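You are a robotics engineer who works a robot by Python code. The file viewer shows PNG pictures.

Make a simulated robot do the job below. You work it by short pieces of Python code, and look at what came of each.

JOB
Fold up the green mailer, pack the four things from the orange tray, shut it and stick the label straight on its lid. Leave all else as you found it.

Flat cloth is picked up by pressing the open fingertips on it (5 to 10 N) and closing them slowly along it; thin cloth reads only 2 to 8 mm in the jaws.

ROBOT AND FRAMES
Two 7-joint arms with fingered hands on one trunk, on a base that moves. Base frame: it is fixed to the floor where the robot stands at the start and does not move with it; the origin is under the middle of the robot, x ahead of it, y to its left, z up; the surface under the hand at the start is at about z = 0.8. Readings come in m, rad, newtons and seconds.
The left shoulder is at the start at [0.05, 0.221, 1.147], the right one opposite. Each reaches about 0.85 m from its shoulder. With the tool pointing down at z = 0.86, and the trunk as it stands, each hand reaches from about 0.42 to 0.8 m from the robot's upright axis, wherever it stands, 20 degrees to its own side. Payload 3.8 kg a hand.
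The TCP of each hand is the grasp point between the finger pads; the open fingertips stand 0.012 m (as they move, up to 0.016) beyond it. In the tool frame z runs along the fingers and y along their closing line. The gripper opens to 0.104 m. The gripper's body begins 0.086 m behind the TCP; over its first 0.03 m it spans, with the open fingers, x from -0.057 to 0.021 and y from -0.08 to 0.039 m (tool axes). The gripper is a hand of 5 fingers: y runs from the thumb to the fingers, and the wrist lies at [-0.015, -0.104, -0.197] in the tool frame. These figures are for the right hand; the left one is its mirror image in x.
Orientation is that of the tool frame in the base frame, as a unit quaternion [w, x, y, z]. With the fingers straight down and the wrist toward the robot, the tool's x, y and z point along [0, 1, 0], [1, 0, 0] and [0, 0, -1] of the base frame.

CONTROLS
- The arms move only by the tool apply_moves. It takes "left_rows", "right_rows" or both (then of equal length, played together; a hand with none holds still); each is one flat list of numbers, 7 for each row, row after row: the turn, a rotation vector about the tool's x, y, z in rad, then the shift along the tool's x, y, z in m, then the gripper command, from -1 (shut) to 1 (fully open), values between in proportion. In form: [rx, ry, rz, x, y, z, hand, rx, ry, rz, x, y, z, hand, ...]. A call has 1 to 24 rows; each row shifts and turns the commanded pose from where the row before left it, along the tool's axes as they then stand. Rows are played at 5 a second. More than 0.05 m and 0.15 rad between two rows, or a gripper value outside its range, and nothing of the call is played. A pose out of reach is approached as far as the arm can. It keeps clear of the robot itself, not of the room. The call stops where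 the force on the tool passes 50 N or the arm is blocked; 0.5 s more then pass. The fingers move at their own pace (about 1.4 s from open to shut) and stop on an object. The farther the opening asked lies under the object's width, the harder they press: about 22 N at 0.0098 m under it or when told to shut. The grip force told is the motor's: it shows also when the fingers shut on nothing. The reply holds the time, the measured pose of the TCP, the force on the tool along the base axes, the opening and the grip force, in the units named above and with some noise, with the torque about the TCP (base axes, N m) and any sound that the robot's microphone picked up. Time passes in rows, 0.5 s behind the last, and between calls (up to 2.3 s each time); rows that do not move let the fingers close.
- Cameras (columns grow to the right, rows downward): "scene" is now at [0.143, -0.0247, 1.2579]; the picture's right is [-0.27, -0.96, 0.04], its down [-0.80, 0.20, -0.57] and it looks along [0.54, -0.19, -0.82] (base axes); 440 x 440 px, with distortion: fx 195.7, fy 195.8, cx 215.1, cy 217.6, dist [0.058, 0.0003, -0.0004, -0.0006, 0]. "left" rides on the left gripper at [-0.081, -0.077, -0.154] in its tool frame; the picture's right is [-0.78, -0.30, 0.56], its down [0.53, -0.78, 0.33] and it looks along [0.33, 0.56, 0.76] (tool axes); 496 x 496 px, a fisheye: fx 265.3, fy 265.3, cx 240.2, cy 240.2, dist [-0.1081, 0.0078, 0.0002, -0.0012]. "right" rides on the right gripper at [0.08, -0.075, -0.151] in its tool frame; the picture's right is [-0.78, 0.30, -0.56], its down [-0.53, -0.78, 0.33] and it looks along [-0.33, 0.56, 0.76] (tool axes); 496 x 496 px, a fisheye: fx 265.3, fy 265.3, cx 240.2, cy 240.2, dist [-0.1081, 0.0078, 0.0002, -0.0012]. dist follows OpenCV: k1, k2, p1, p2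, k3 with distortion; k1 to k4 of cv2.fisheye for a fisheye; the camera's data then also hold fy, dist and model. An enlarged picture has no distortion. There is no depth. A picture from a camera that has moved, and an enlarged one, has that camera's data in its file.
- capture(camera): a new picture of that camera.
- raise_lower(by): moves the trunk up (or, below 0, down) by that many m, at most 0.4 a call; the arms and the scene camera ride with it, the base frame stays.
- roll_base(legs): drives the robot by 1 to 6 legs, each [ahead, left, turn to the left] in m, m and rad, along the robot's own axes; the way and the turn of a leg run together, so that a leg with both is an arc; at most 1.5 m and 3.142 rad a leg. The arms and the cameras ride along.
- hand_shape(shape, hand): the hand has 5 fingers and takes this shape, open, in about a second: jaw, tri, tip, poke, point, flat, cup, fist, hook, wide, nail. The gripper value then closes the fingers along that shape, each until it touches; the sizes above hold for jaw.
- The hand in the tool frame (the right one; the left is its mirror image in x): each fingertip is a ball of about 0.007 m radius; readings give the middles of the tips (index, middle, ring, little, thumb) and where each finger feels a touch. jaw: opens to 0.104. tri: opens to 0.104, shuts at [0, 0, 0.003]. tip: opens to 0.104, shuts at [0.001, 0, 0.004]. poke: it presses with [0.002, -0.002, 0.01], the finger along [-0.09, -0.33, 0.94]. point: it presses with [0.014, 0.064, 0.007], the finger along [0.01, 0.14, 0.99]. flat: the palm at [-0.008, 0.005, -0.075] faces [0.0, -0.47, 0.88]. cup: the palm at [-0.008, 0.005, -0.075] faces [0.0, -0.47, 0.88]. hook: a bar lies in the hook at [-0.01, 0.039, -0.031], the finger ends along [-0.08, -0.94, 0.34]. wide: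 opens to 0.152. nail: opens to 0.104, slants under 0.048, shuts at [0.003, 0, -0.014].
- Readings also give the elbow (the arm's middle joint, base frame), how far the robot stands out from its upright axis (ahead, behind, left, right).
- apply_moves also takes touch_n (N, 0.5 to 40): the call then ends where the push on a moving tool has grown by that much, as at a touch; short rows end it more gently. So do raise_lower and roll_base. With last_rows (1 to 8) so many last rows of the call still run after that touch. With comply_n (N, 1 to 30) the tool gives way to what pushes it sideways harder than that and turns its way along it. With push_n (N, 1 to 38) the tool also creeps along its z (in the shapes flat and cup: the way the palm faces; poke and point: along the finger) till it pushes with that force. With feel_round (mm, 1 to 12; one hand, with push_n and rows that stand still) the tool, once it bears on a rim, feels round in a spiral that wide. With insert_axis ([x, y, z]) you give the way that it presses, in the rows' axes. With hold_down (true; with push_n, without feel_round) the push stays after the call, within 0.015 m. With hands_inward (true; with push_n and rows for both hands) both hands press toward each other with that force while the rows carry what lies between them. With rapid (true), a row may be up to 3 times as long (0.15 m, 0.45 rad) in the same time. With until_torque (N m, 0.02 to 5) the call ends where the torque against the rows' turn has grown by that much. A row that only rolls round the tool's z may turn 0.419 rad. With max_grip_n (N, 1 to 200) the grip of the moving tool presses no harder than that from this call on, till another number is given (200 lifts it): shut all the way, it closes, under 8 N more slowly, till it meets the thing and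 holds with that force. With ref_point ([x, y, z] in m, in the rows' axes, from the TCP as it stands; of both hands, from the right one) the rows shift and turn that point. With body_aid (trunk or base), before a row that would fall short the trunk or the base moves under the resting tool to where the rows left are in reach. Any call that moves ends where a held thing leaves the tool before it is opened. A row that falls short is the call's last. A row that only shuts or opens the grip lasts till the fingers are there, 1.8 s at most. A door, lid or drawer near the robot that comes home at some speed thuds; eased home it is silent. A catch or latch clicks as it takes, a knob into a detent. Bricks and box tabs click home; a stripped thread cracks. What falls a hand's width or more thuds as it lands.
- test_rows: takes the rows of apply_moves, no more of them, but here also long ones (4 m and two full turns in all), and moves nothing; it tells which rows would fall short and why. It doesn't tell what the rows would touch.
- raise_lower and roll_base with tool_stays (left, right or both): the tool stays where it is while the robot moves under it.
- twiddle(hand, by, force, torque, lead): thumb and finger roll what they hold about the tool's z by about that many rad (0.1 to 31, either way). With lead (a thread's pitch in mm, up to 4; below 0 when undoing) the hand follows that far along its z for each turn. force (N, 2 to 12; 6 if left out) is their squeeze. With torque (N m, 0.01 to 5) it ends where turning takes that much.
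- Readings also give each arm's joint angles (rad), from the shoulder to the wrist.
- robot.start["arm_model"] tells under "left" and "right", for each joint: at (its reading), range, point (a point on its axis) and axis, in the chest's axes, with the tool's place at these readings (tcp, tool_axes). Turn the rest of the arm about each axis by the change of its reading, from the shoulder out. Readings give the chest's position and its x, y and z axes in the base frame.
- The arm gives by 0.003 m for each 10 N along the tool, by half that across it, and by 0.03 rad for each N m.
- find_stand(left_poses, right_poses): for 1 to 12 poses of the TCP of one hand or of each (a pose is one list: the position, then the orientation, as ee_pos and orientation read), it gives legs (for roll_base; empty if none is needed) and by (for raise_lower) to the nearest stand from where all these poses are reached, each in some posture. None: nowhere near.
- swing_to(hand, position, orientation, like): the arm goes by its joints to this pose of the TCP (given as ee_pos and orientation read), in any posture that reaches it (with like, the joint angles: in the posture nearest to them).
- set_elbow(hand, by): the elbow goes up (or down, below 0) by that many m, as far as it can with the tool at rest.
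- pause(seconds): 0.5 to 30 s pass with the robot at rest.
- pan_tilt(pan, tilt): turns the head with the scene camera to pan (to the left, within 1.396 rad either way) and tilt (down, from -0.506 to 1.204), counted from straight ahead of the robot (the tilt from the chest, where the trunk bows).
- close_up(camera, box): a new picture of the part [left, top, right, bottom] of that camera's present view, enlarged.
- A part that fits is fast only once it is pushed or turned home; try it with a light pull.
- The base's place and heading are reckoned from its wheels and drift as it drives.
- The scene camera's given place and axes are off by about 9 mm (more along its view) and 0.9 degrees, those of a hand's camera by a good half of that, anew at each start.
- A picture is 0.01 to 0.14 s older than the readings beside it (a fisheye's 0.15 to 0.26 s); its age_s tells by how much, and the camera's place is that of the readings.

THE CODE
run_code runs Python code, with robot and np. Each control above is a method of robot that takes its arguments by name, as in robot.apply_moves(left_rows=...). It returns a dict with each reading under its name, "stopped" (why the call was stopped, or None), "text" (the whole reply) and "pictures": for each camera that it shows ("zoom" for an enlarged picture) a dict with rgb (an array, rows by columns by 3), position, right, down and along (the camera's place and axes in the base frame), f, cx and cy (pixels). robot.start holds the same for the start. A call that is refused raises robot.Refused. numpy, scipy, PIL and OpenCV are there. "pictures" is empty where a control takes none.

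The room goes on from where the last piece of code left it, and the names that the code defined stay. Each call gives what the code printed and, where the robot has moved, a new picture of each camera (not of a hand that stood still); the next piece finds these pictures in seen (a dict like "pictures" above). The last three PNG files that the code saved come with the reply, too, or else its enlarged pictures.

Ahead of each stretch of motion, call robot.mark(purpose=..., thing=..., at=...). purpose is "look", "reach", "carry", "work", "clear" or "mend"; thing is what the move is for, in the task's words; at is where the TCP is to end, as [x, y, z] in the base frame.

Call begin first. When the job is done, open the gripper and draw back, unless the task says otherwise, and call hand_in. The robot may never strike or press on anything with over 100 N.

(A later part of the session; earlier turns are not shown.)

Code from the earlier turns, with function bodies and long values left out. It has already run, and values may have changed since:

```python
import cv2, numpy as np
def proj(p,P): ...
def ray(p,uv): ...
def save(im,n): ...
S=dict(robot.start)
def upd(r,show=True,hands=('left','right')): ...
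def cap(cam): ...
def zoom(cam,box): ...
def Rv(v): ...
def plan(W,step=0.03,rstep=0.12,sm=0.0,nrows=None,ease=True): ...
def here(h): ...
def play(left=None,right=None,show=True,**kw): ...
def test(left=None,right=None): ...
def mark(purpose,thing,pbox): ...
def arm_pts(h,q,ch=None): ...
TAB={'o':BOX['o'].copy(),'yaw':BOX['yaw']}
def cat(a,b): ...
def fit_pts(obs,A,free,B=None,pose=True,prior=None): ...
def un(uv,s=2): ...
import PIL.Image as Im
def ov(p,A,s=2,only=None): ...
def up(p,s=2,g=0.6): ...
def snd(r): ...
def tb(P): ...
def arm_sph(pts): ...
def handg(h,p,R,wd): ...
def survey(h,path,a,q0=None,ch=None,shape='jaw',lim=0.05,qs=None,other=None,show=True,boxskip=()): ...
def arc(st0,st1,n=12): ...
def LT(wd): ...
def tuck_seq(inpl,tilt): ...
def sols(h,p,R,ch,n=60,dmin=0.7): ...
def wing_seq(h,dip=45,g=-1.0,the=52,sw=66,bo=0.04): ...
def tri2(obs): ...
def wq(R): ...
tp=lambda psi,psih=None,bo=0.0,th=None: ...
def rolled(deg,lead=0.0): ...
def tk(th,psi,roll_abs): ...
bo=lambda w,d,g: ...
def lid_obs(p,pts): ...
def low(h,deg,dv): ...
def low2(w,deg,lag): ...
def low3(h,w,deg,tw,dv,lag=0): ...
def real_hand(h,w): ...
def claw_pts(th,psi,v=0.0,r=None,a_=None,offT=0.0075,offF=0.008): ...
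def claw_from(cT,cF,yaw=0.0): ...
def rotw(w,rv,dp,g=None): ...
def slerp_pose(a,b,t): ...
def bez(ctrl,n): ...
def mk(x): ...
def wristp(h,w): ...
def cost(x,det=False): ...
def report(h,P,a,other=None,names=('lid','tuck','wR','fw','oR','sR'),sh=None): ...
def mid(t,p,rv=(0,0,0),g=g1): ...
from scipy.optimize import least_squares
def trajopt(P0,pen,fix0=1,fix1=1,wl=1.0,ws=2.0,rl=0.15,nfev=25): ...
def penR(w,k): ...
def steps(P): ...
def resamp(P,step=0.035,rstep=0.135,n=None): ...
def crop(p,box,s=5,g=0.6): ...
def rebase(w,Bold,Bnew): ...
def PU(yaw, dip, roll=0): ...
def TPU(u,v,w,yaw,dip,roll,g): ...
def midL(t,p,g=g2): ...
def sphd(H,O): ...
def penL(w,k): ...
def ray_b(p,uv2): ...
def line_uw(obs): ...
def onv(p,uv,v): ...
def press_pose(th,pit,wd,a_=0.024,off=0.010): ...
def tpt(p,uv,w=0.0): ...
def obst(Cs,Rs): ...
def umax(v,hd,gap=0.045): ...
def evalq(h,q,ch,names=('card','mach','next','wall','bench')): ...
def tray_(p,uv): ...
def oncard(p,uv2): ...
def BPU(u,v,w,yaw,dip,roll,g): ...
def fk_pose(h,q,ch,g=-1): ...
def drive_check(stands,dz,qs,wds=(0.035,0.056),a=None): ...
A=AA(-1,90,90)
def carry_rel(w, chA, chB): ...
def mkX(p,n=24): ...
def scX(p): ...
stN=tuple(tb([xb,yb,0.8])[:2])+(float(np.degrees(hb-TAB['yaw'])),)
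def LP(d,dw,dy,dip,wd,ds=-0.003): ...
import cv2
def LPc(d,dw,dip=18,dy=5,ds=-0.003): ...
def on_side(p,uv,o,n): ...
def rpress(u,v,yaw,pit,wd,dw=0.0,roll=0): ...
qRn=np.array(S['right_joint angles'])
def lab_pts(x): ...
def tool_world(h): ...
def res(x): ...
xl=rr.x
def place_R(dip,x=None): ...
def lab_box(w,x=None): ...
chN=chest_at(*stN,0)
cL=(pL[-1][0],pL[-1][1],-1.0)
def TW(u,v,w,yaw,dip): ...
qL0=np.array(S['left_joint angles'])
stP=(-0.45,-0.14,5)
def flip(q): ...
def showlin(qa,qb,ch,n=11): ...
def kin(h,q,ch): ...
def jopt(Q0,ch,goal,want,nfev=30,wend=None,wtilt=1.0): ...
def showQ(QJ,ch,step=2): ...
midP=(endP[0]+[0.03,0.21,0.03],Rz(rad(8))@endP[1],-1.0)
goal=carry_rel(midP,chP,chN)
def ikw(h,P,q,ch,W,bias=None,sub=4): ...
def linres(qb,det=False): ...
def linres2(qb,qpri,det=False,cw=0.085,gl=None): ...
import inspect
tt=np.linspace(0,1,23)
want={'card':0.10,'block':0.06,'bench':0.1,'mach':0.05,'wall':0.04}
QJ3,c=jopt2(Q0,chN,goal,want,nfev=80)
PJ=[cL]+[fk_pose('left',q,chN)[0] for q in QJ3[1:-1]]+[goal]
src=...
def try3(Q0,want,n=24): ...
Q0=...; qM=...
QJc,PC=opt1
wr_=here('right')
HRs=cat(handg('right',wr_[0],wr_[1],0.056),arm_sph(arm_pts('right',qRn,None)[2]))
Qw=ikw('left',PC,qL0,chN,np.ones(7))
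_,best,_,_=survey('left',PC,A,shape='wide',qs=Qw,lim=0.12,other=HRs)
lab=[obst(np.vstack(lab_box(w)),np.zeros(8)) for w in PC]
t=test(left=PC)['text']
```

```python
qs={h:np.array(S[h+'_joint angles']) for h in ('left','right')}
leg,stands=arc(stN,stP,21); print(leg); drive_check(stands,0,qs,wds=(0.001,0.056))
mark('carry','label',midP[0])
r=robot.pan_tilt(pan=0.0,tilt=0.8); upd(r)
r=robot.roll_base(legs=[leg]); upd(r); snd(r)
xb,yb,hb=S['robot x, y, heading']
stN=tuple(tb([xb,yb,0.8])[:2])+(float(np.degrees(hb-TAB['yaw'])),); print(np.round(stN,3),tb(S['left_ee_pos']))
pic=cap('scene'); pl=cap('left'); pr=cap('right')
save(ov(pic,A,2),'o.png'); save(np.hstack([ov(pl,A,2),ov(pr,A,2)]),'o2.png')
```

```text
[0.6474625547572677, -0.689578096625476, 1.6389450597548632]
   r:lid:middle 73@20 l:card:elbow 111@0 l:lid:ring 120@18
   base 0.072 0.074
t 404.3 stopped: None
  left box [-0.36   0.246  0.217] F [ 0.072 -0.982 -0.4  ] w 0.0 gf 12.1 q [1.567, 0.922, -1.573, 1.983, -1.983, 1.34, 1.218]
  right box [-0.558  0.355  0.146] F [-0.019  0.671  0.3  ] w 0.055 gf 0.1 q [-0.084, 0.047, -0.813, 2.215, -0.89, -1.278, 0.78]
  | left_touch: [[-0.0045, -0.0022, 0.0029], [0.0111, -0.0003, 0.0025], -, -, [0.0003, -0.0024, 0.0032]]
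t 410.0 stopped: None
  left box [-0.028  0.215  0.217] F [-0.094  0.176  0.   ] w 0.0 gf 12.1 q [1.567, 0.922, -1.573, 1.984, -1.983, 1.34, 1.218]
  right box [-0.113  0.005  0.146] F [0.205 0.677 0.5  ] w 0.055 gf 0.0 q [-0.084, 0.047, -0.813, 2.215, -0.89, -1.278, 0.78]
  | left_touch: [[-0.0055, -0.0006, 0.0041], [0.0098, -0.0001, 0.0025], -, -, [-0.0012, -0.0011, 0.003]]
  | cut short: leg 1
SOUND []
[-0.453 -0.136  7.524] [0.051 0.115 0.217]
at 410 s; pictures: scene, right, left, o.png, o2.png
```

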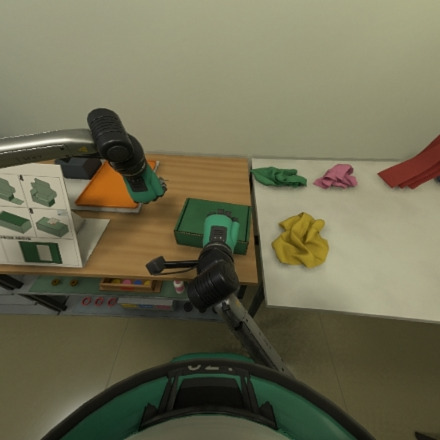

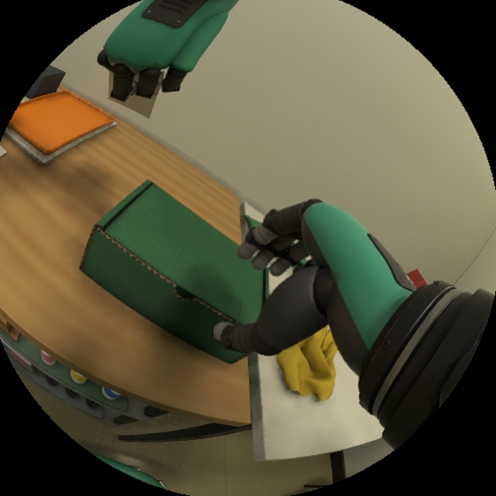

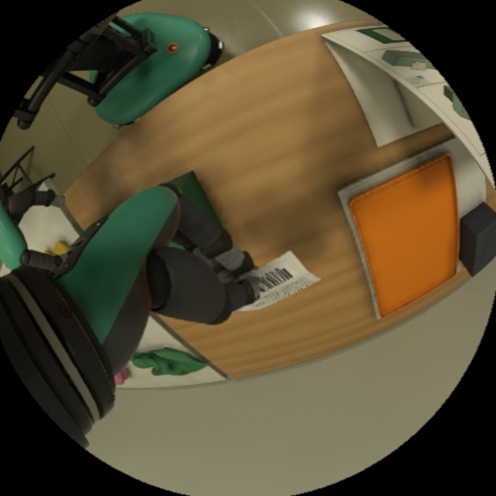

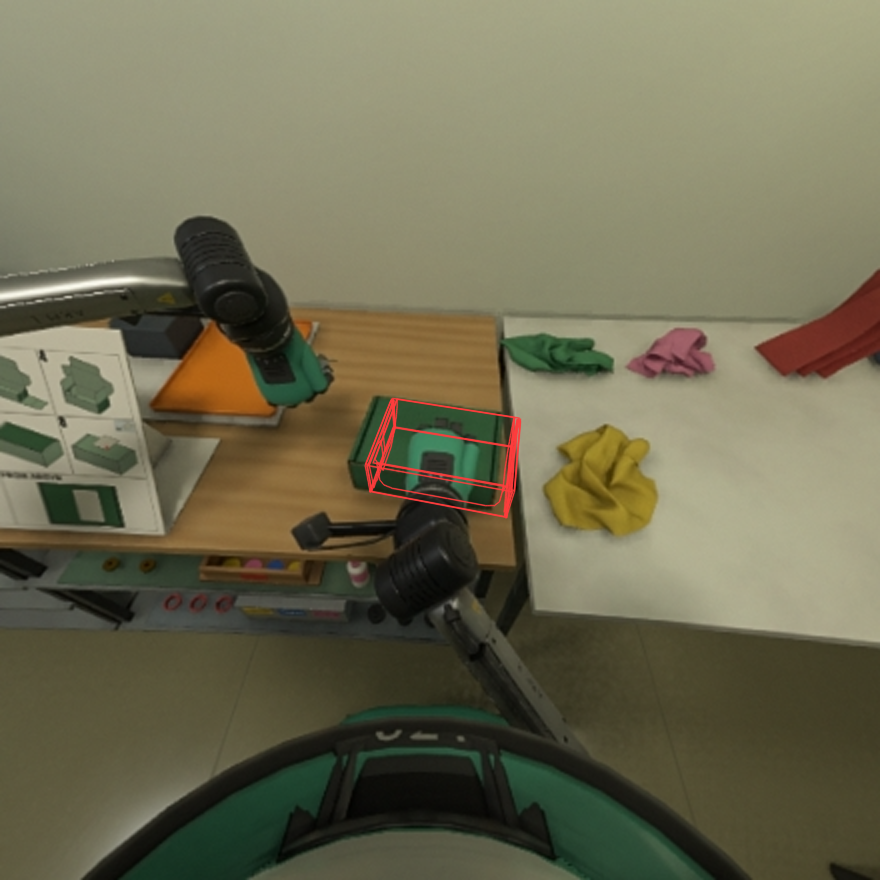

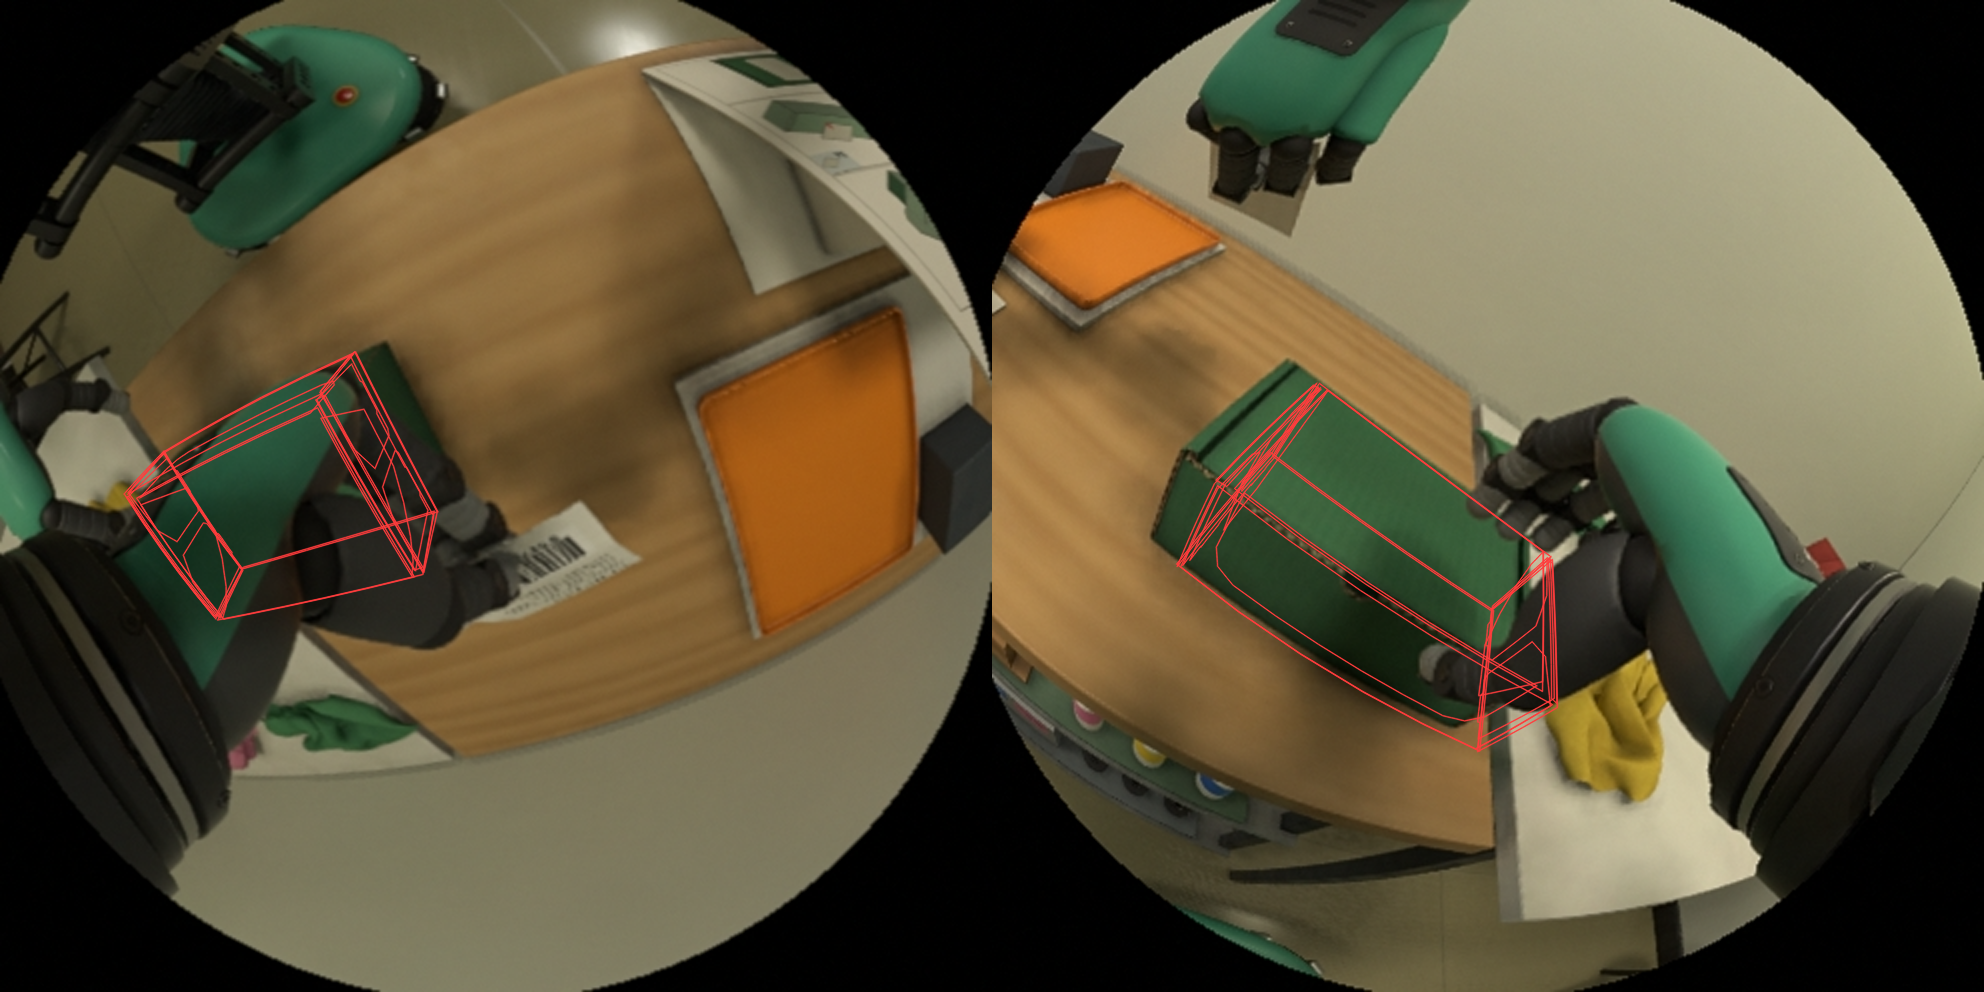

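```python
zr=zoom('right',[70,165,290,385]); zs=zoom('scene',[165,180,275,290]); zl=zoom('left',[235,235,335,325]); zr2=zoom('right',[95,50,185,130])
save(np.hstack([up(zr,2,0.55)[:880],up(zs,2,0.6)]),'o.png'); save(np.hstack([up(zl,2,0.9),up(zr2,2,0.7)]),'o2.png')
```

```text
at 410 s; pictures: o.png, o2.png
```

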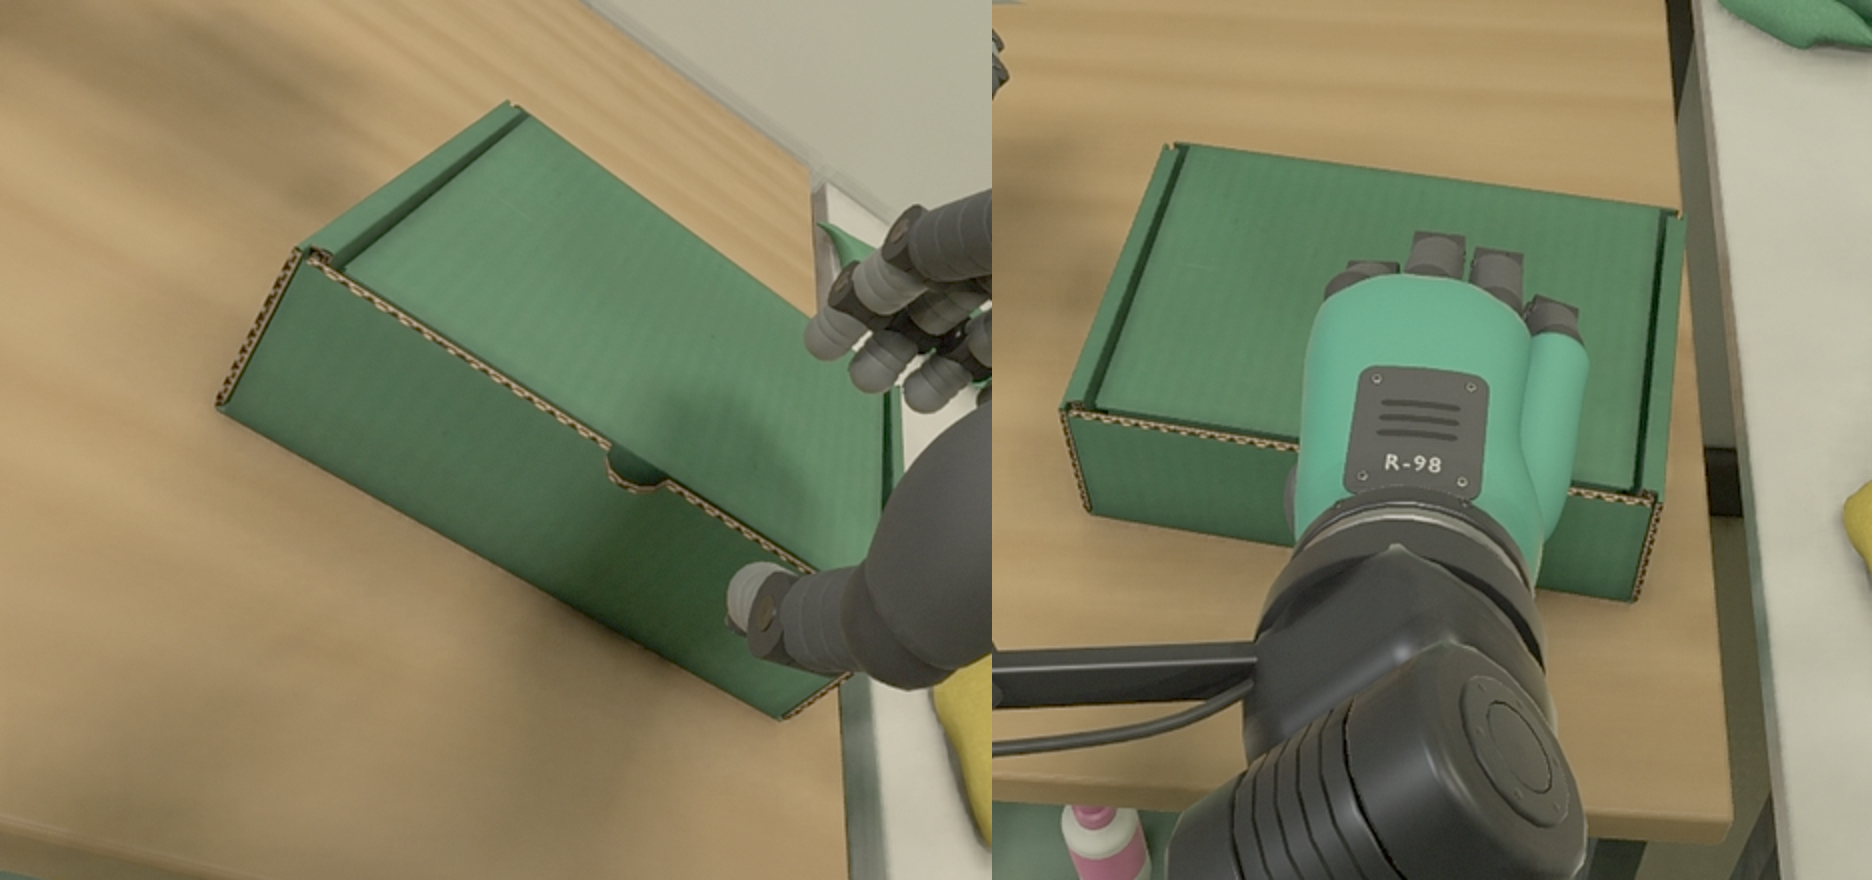

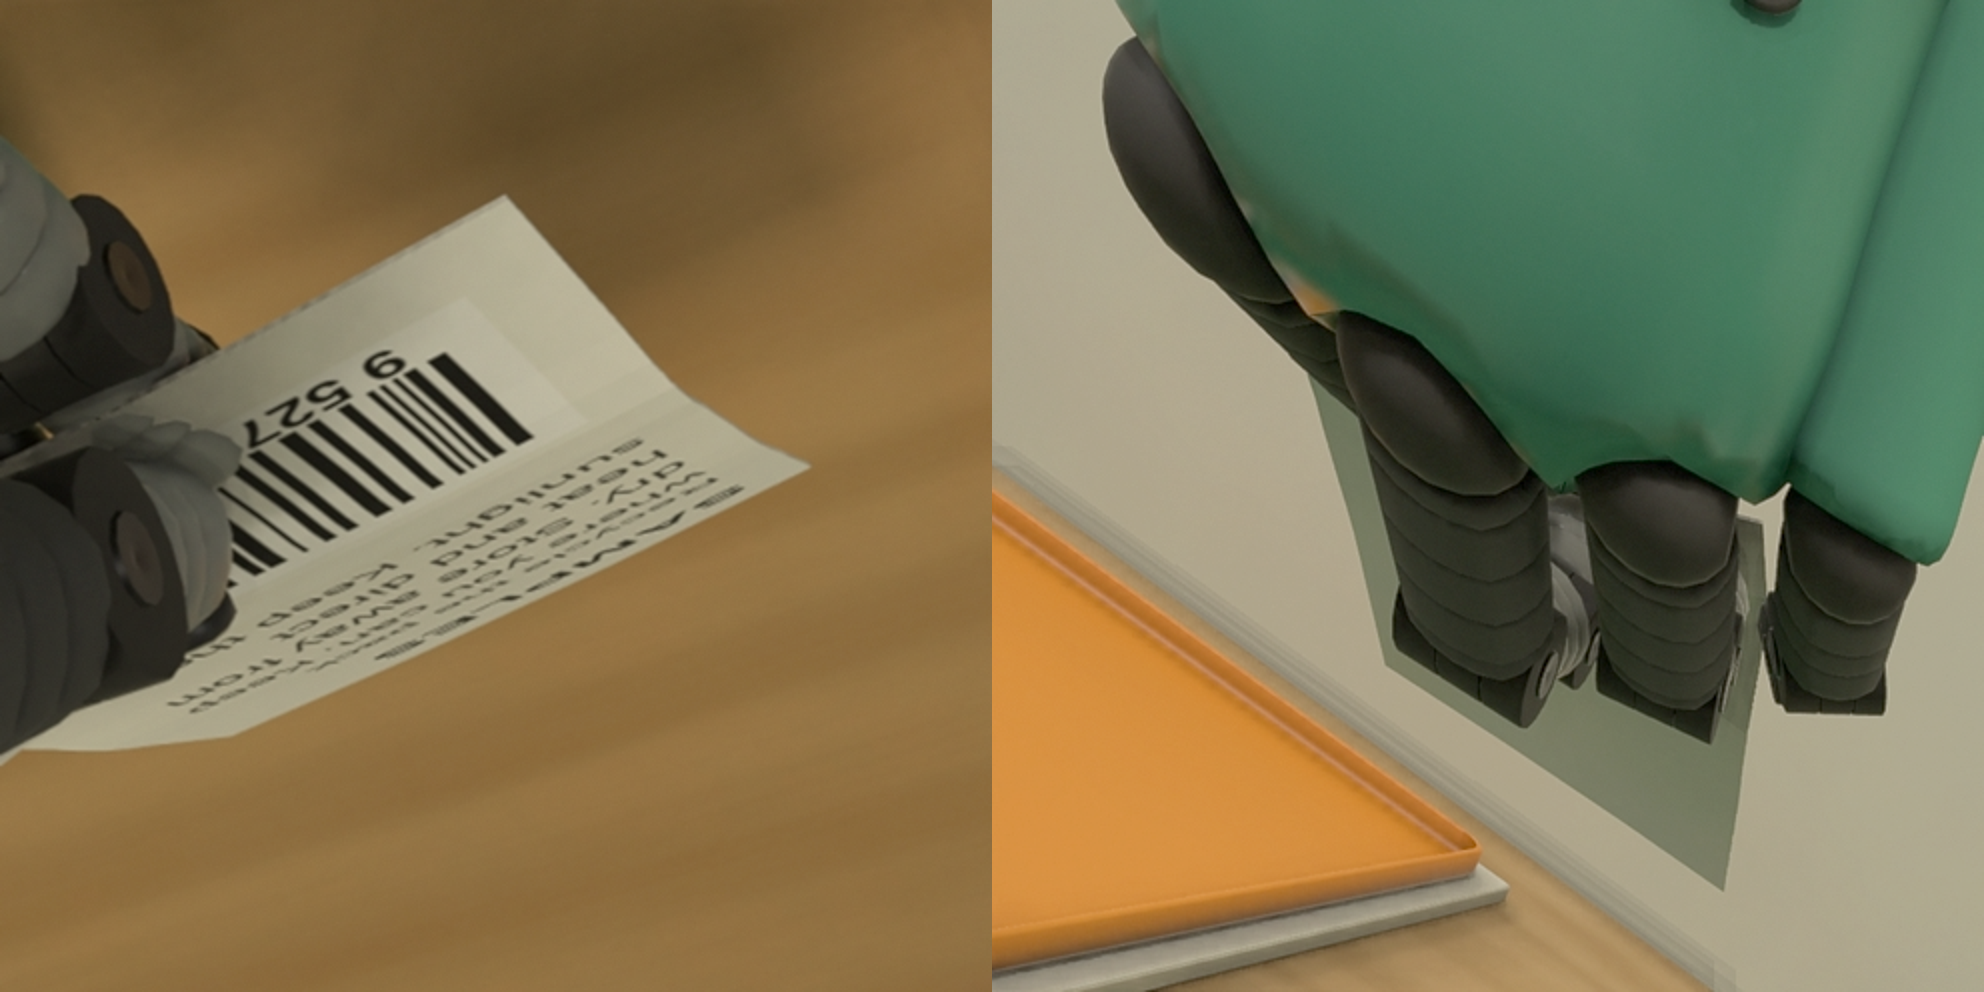

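```python
oR_=lid_obs(zr,{'FL':(304,252),'BL':(222,408),'BR':(782,720),'LL':(343,270),'HL':(527,112)})
oS_=lid_obs(zs,{'FL':(1066-992,410),'BL':(1091-992,513),'FR':(1659-992,501),'BR':(1636-992,601),'LL':(1097-992,406),'LR':(1637-992,486),'HL':(1189-992,146),'HR':(1668-992,211)})
A3,B3=fit_pts(oR_,A,['lid']); print(180-A3['bw']-A3['lid'])
A4,B4=fit_pts(oS_,A,['lid']); print(180-A4['bw']-A4['lid'])
def fit_label(x0,pts,lines=(),pw=None):
    pW,RW=pw or tool_world('left')
    def res(x):
        L,Rr=lab_pts(x); Z={'L':L@RW.T+pW,'R':Rr@RW.T+pW}; o=[]
        for p,k,uv,wt in pts:
            P=Z[k[0]][int(k[1])]; o+=list((np.array(proj(p,P))-un(uv))*wt*1000*np.linalg.norm(P-p['position'])/p['f'])
        for p,k1,k2,uv in lines:
            Pa,Pb=Z[k1[0]][int(k1[1])],Z[k2[0]][int(k2[1])]
            a,b=np.array(proj(p,Pa)),np.array(proj(p,Pb)); d=(b-a)/np.linalg.norm(b-a); e=un(uv)-a; o.append((d[0]*e[1]-d[1]*e[0])*1000*np.linalg.norm(Pa-p['position'])/p['f'])
        c=np.array([0,-0.001,0.003])-np.array(x[:3]); n=(Rv([0,x[3],0])@Rv([0,0,x[4]]))@np.array([0,np.cos(x[5]),-np.sin(x[5])])
        return np.r_[o,(c@n)*200,(x[0]+0.003)*50,(x[2]+0.009)*50]
    rr=least_squares(res,x0); x=rr.x; print(x[:3].round(4),np.degrees(x[3:]).round(1),rr.fun.round(1)); return x
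ptsL=[(zl,'L0',(505,195),1),(zl,'L1',(683,392),0.5),(zl,'L3',(811,467),1),(zl,'R3',(236,735),1),(zl,'R2',(100,751),0.2)]
x1=fit_label(xl,ptsL,[(zl,'L0','R0',(220,348)),(zl,'L1','R1',(400,530))])
x2=fit_label(xl,ptsL+[(zr2,'L3',(393,664),0.2),(zr2,'R3',(733,891),0.2)],[(zl,'L0','R0',(220,348)),(zl,'L1','R1',(400,530))])
def draw_label(p,x,g=0.8):
    pW,RW=tool_world('left'); L,Rr=lab_pts(x); im=up(p,2,g).copy()
    f=lambda P:tuple(int(round(2*c+0.5)) for c in proj(p,P@RW.T+pW))
    for i in range(4):
        cv2.line(im,f(L[i]),f(Rr[i]),(255,0,0),1)
        if i: cv2.line(im,f(L[i]),f(L[i-1]),(255,0,0),1); cv2.line(im,f(Rr[i]),f(Rr[i-1]),(255,0,0),1)
    return im
save(np.hstack([draw_label(zl,x1),draw_label(zr2,x1)]),'o.png')
```

```text
fit [ 6.3 25.9  1.4] {'lid': 94.9} res mm [1.1 0.9 3.9 0.5 1.4]
-2.6733394166929543
fit [ 2.4 26.9  1.7] {'lid': 94.5} res mm [3.1 3.2 1.7 2.9 1.3 1.1 1.3 3. ]
-2.249442746712603
[-0.002  0.002 -0.006] [ 5.   2.6 -6.2 10.6 11.9] [ 0.1  0.1 -0.2  0.1  0.2 -0.2 -0.2  0.2  0.1 -0.1 -0.1  0.  -0.5  0.1  0.1]
[-0.002  0.003 -0.006] [ 5.1  2.6 -6.4 10.6 11.8] [ 0.1  0.1 -0.2  0.1  0.   0.  -0.2  0.2  0.2 -0.1 -0.6  0.1 -0.7  0.  -0.1 -0.  -0.6  0.1  0.2]
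at 410 s; pictures: o.png
```

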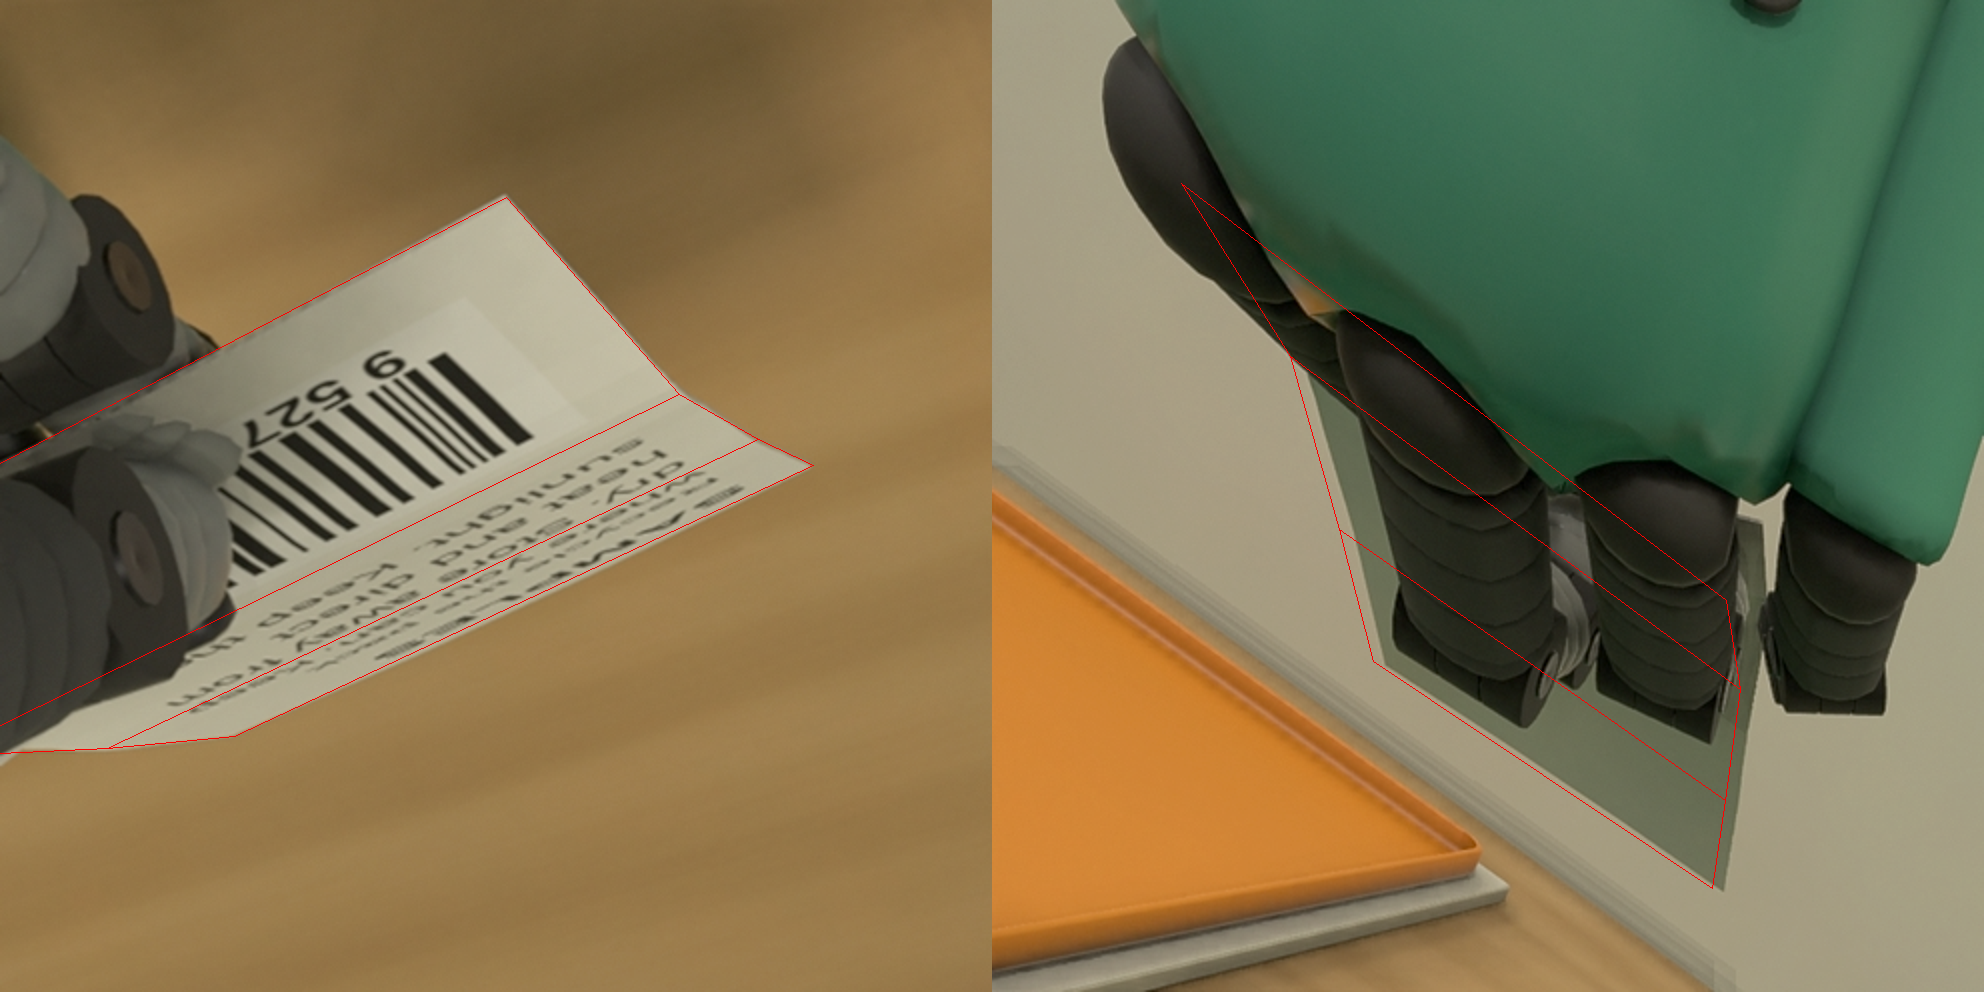

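```python
pW,RW=tool_world('left')
d1=ray(zl,un((505,195)))[0]; d2=ray(zl,un((220,348)))[0]; n=np.cross(d1,d2); c=np.array(zl['position'])
for uv in ((770-12,520-3),(748-12,515-3)):
    d=ray(zr2,un(uv))[0]; c2=np.array(zr2['position']); X=c2+d*((c-c2)@n)/(d@n); print(((X-pW)@RW).round(4))
print(np.round(lab_pts(x1)[1],4))
z=zoom('right',[135,75,175,115]); zs2=zoom('scene',[135,170,180,215]); save(np.hstack([up(z,2,0.6)[:880],up(zs2,2,0.7)]),'o.png')
```

```text
[ 0.036 -0.003 -0.022]
[ 0.033 -0.002 -0.021]
[[ 0.036  0.004 -0.01 ]
 [ 0.039 -0.     0.028]
 [ 0.042  0.007  0.066]
 [ 0.045  0.015  0.103]]
at 410 s; pictures: o.png
```

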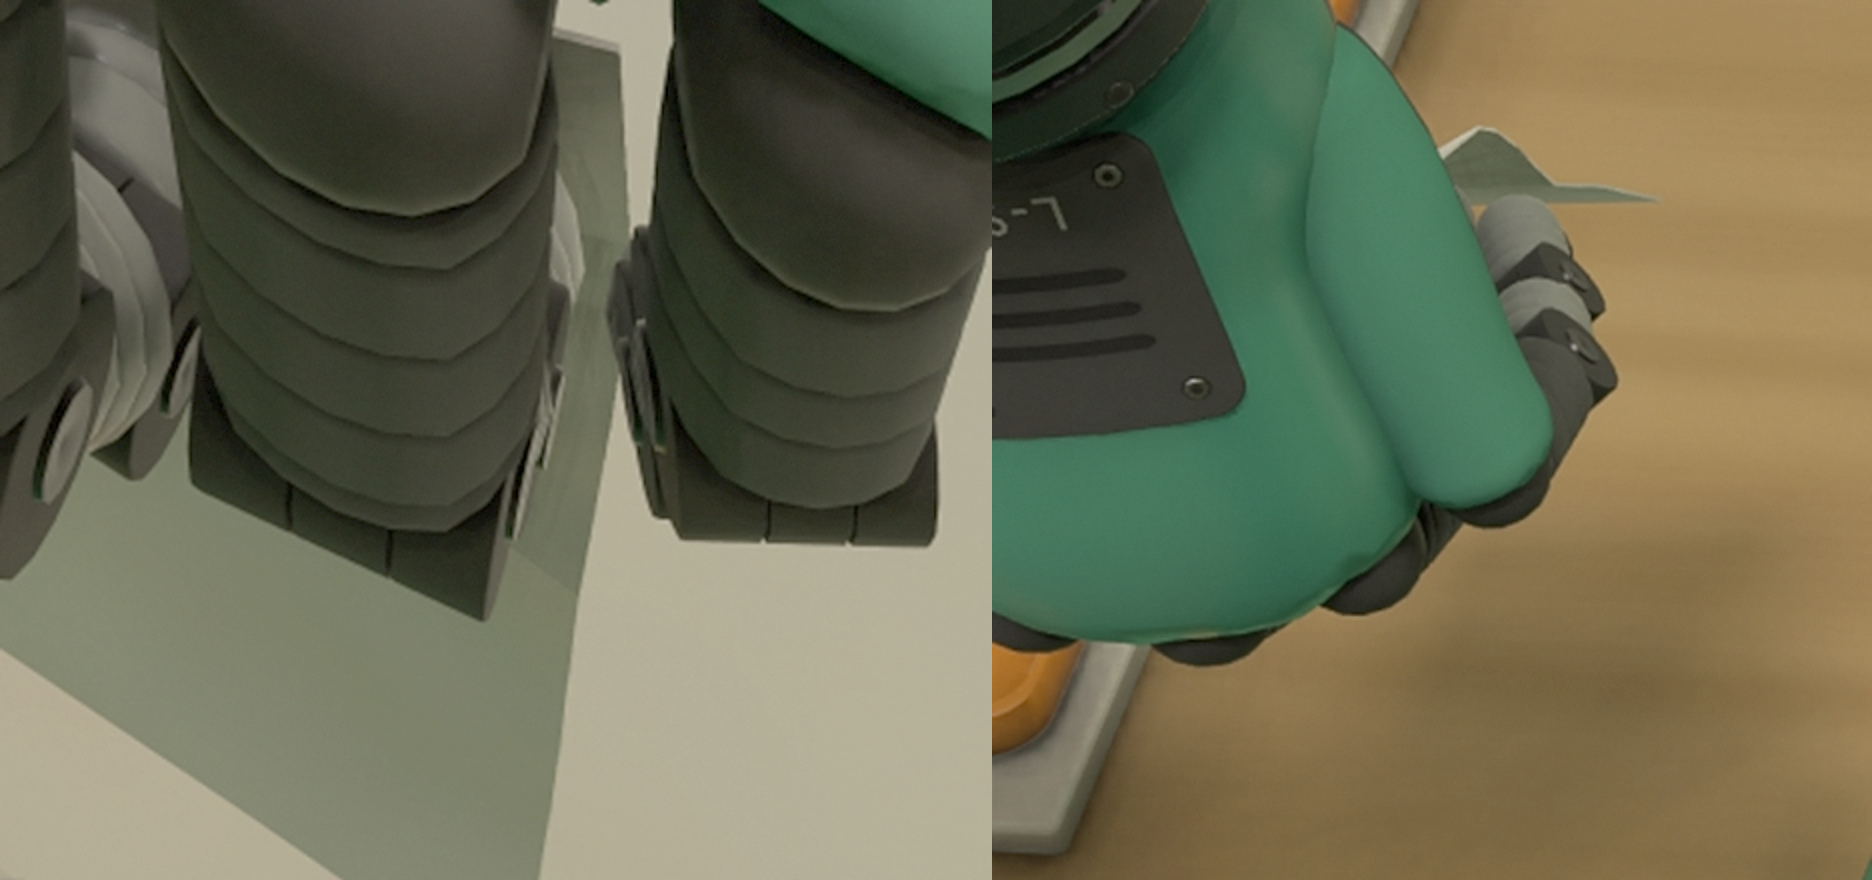

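```python
def contrast(p,lo_,hi_):
    g=np.array(Im.fromarray(p['rgb']).resize((p['rgb'].shape[1]*2,)*2,Im.BICUBIC)).astype(float).mean(2)
    g=cv2.GaussianBlur(g,(0,0),1.2); return np.repeat((np.clip((g-lo_)/(hi_-lo_),0,1)*255).astype(np.uint8)[...,None],3,2)
print(zl['rgb'][150,260],zl['rgb'][360,60],zl['rgb'][230,380],zr2['rgb'][400,340],zr2['rgb'][250,180])
g0=zl['rgb'][150,260].mean(); g1=zr2['rgb'][400,340].mean()
save(np.hstack([contrast(zl,g0-30,g0+20),contrast(zr2,g1-30,g1+15)]),'o.png')
z=zoom('left',[215,290,275,330]); save(up(z,2,0.9),'o2.png')
```

```text
[174 169 141] [168 161 132] [164 158 131] [84 90 65] [82 87 63]
at 410 s; pictures: o.png, o2.png
```

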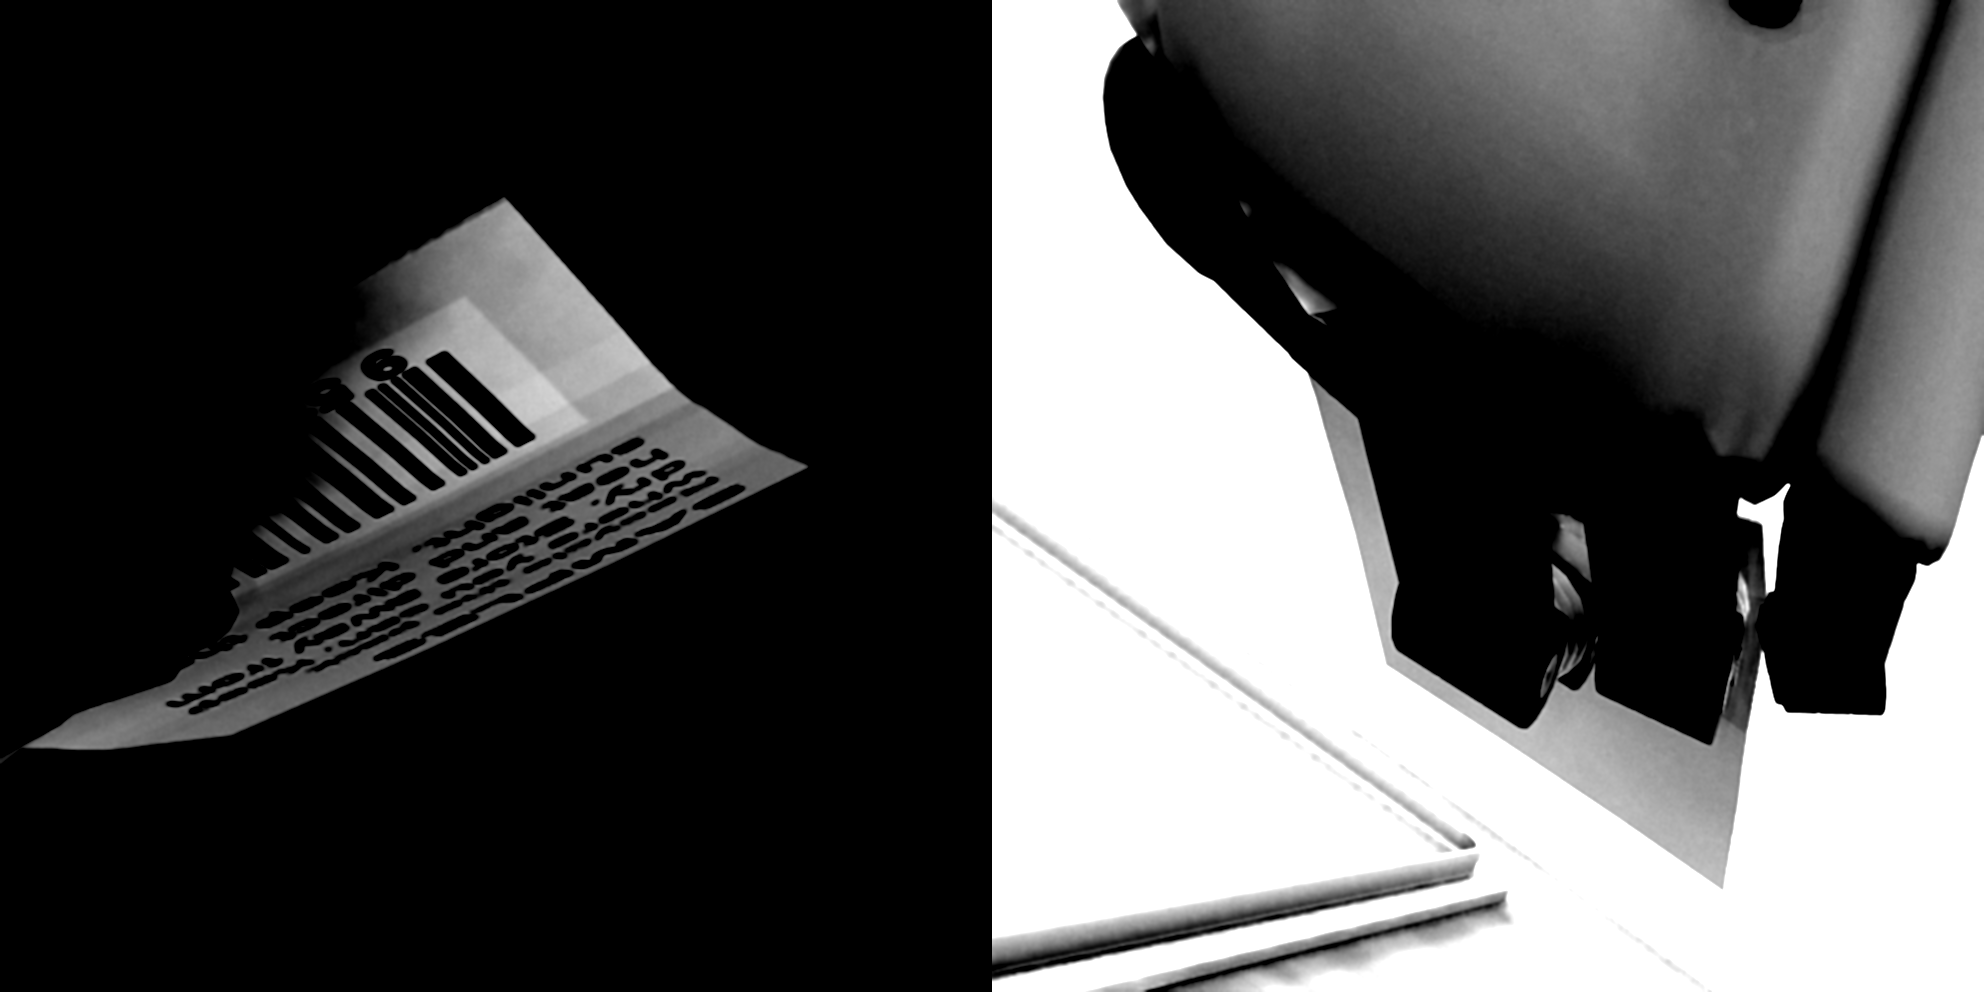

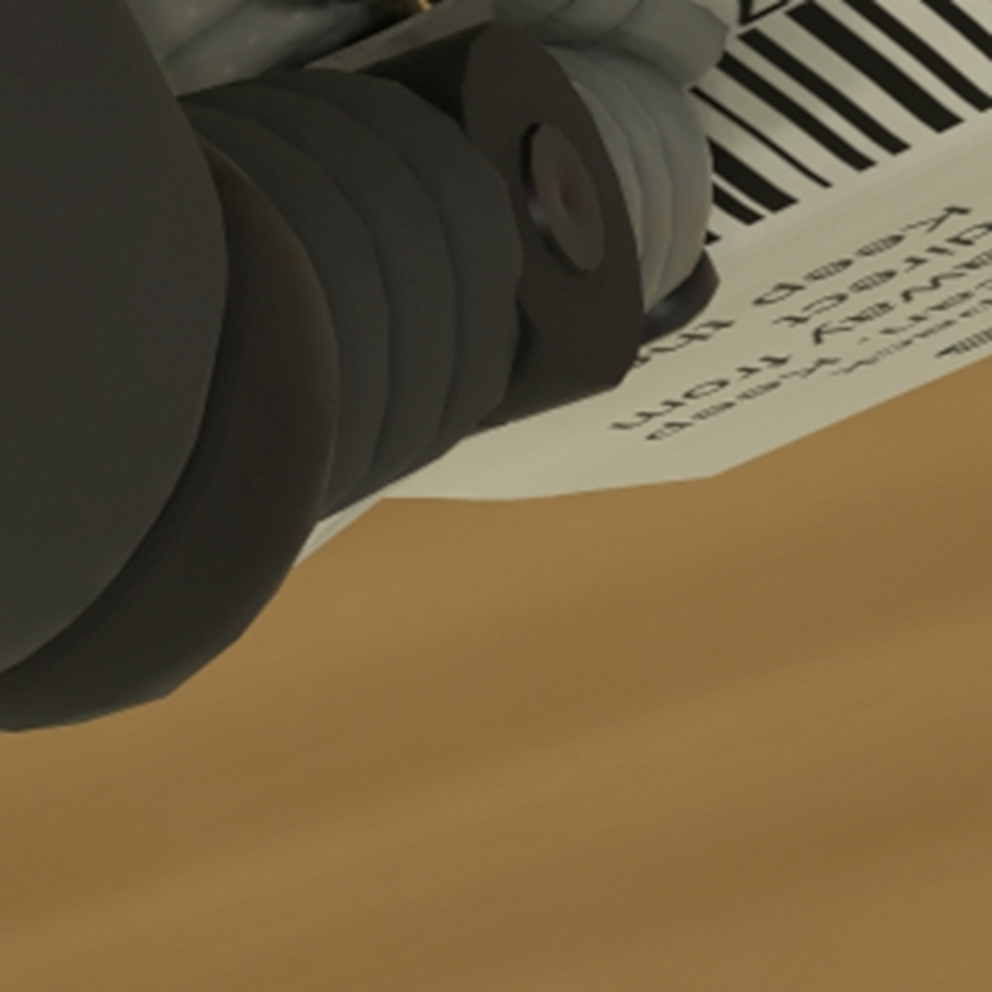

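```python
for n,o in (('R3 l+r',[(zl,(236,735)),(zr2,(733,891))]),('L3 l+r',[(zl,(811,467)),(zr2,(393,664))]),('R3 l+s',[(zl,(236,735)),(zs2,(668,200))]),('R3 r+s',[(zr2,(733,891)),(zs2,(668,200))])):
    X,e=tri2(o); print(n,((X-pW)@RW).round(4),e)
zl6=z
NS=12
def chain(x):
    R=Rv([0,x[3],0])@Rv([0,0,x[4]]); a=x[5:5+NS]
    P=np.array(x[:3])+np.vstack([np.zeros(3),np.cumsum((0.115/NS)*np.c_[0*a,np.sin(a),np.cos(a)],0)])@R.T
    return P-R[:,0]*0.038,P+R[:,0]*0.038
def pdist(p,Pl,uv):
    U=np.array([proj(p,P) for P in Pl]); t=un(uv); a,b=U[:-1],U[1:]; d=b-a; s=np.clip(((t-a)*d).sum(1)/(d*d).sum(1),0,1); E=t-a-d*s[:,None]; i=np.linalg.norm(E,axis=1).argmin()
    return np.linalg.norm(E[i])*np.sign(d[i,0]*E[i,1]-d[i,1]*E[i,0]+1e-12)*1000*np.linalg.norm(Pl[i]-p['position'])/p['f']
def resC(x):
    L,Rr=chain(x); L=L@RW.T+pW; Rr=Rr@RW.T+pW; oR,oS=x[-6:-3],x[-3:]; o=[]
    def pt(p,P,uv): return list((np.array(proj(p,P))-un(uv))*1000*np.linalg.norm(P-p['position'])/p['f'])
    o+=pt(zl,L[0],(505,195))+pt(zl,L[-1],(811,467))+pt(zl,Rr[-1],(236,735))
    o+=[pdist(zl,L,uv) for uv in ((580,282),(650,361),(683,393),(720,414),(757,441),(785,455))]+[pdist(zl,Rr,uv) for uv in ((22,748),(100,751),(170,743))]+[pdist(zl,np.array([L[0],Rr[0]]),(220,348))]
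    o+=pt(zr2,L[-1]+oR,(393,664))+pt(zr2,Rr[-1]+oR,(733,891))+pt(zr2,Rr[0]+oR,(770,522))
    o+=[pdist(zr2,L+oR,uv) for uv in ((316,372),(360,530))]+[pdist(zr2,Rr+oR,uv) for uv in ((774,607),(755,762))]
    o+=pt(zs2,Rr[-1]+oS,(668,200))+[pdist(zs2,Rr+oS,uv) for uv in ((450,150),(488,127),(520,147),(563,185),(618,187))]+[pdist(zs2,np.array([L[-1],Rr[-1]])+oS,(490,204))]
    a=x[5:5+NS]; c=np.array([0,-0.001,0.003])-np.array(x[:3]); n=(Rv([0,x[3],0])@Rv([0,0,x[4]]))@np.array([0,np.cos(a[0]),-np.sin(a[0])])
    return np.r_[o,(c@n)*300,np.diff(a)*1.2,np.diff(a[:3])*10,oR*150,oS*100]
x0=np.r_[-0.002,0,-0.012,0.087,0.04,np.radians([-3,-3,-3,5,25,25,15,8,8,8,8,8]),np.zeros(6)]
rr=least_squares(resC,x0); xc=rr.x; print(xc[:3].round(4),np.degrees(xc[3:5+NS]).round(1),(xc[-6:]*1e3).round(1)); print(rr.fun[:36].round(1))
L,Rr=chain(xc); print((0.5*(L+Rr)).round(4))
```

```text
R3 l+r [0.047 0.014 0.104] [1.5, 1.5]
L3 l+r [-0.029  0.011  0.11 ] [1.0, 1.0]
R3 l+s [0.044 0.015 0.102] [0.4, 0.4]
R3 r+s [0.047 0.015 0.097] [1.6, 1.6]
[-0.005 -0.004 -0.012] [ 6.5  1.4 -9.5 -9.6 -6.4  9.  18.6 21.1 19.7  5.2 10.7 16.9 10.2 16.8] [ -6.3  -3.2   1.7 -10.1   1.1   9.2]
[ 3.   1.6 -2.1 -2.1 -4.   0.   0.9  0.4 -0.   0.6  0.9  0.8 -0.5 -0.2 -0.   2.7 -1.2 -1.2  2.2 -1.7 -1.2  2.6  0.5 -1.   0.9 -0.1 -1.9 -1.3 -1.8
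 -1.9 -0.4  1.2  0.8  0.4  1.7 -0. ]
[[-0.005 -0.004 -0.012]
 [-0.004 -0.006 -0.003]
 [-0.003 -0.007  0.007]
 [-0.002 -0.008  0.016]
 [-0.001 -0.007  0.025]
 [ 0.    -0.004  0.035]
 [ 0.001 -0.     0.043]
 [ 0.002  0.003  0.052]
 [ 0.003  0.004  0.062]
 [ 0.004  0.005  0.071]
 [ 0.005  0.008  0.08 ]
 [ 0.006  0.01   0.09 ]
 [ 0.007  0.013  0.099]]
at 410 s; pictures: none, as the robot has not moved
```

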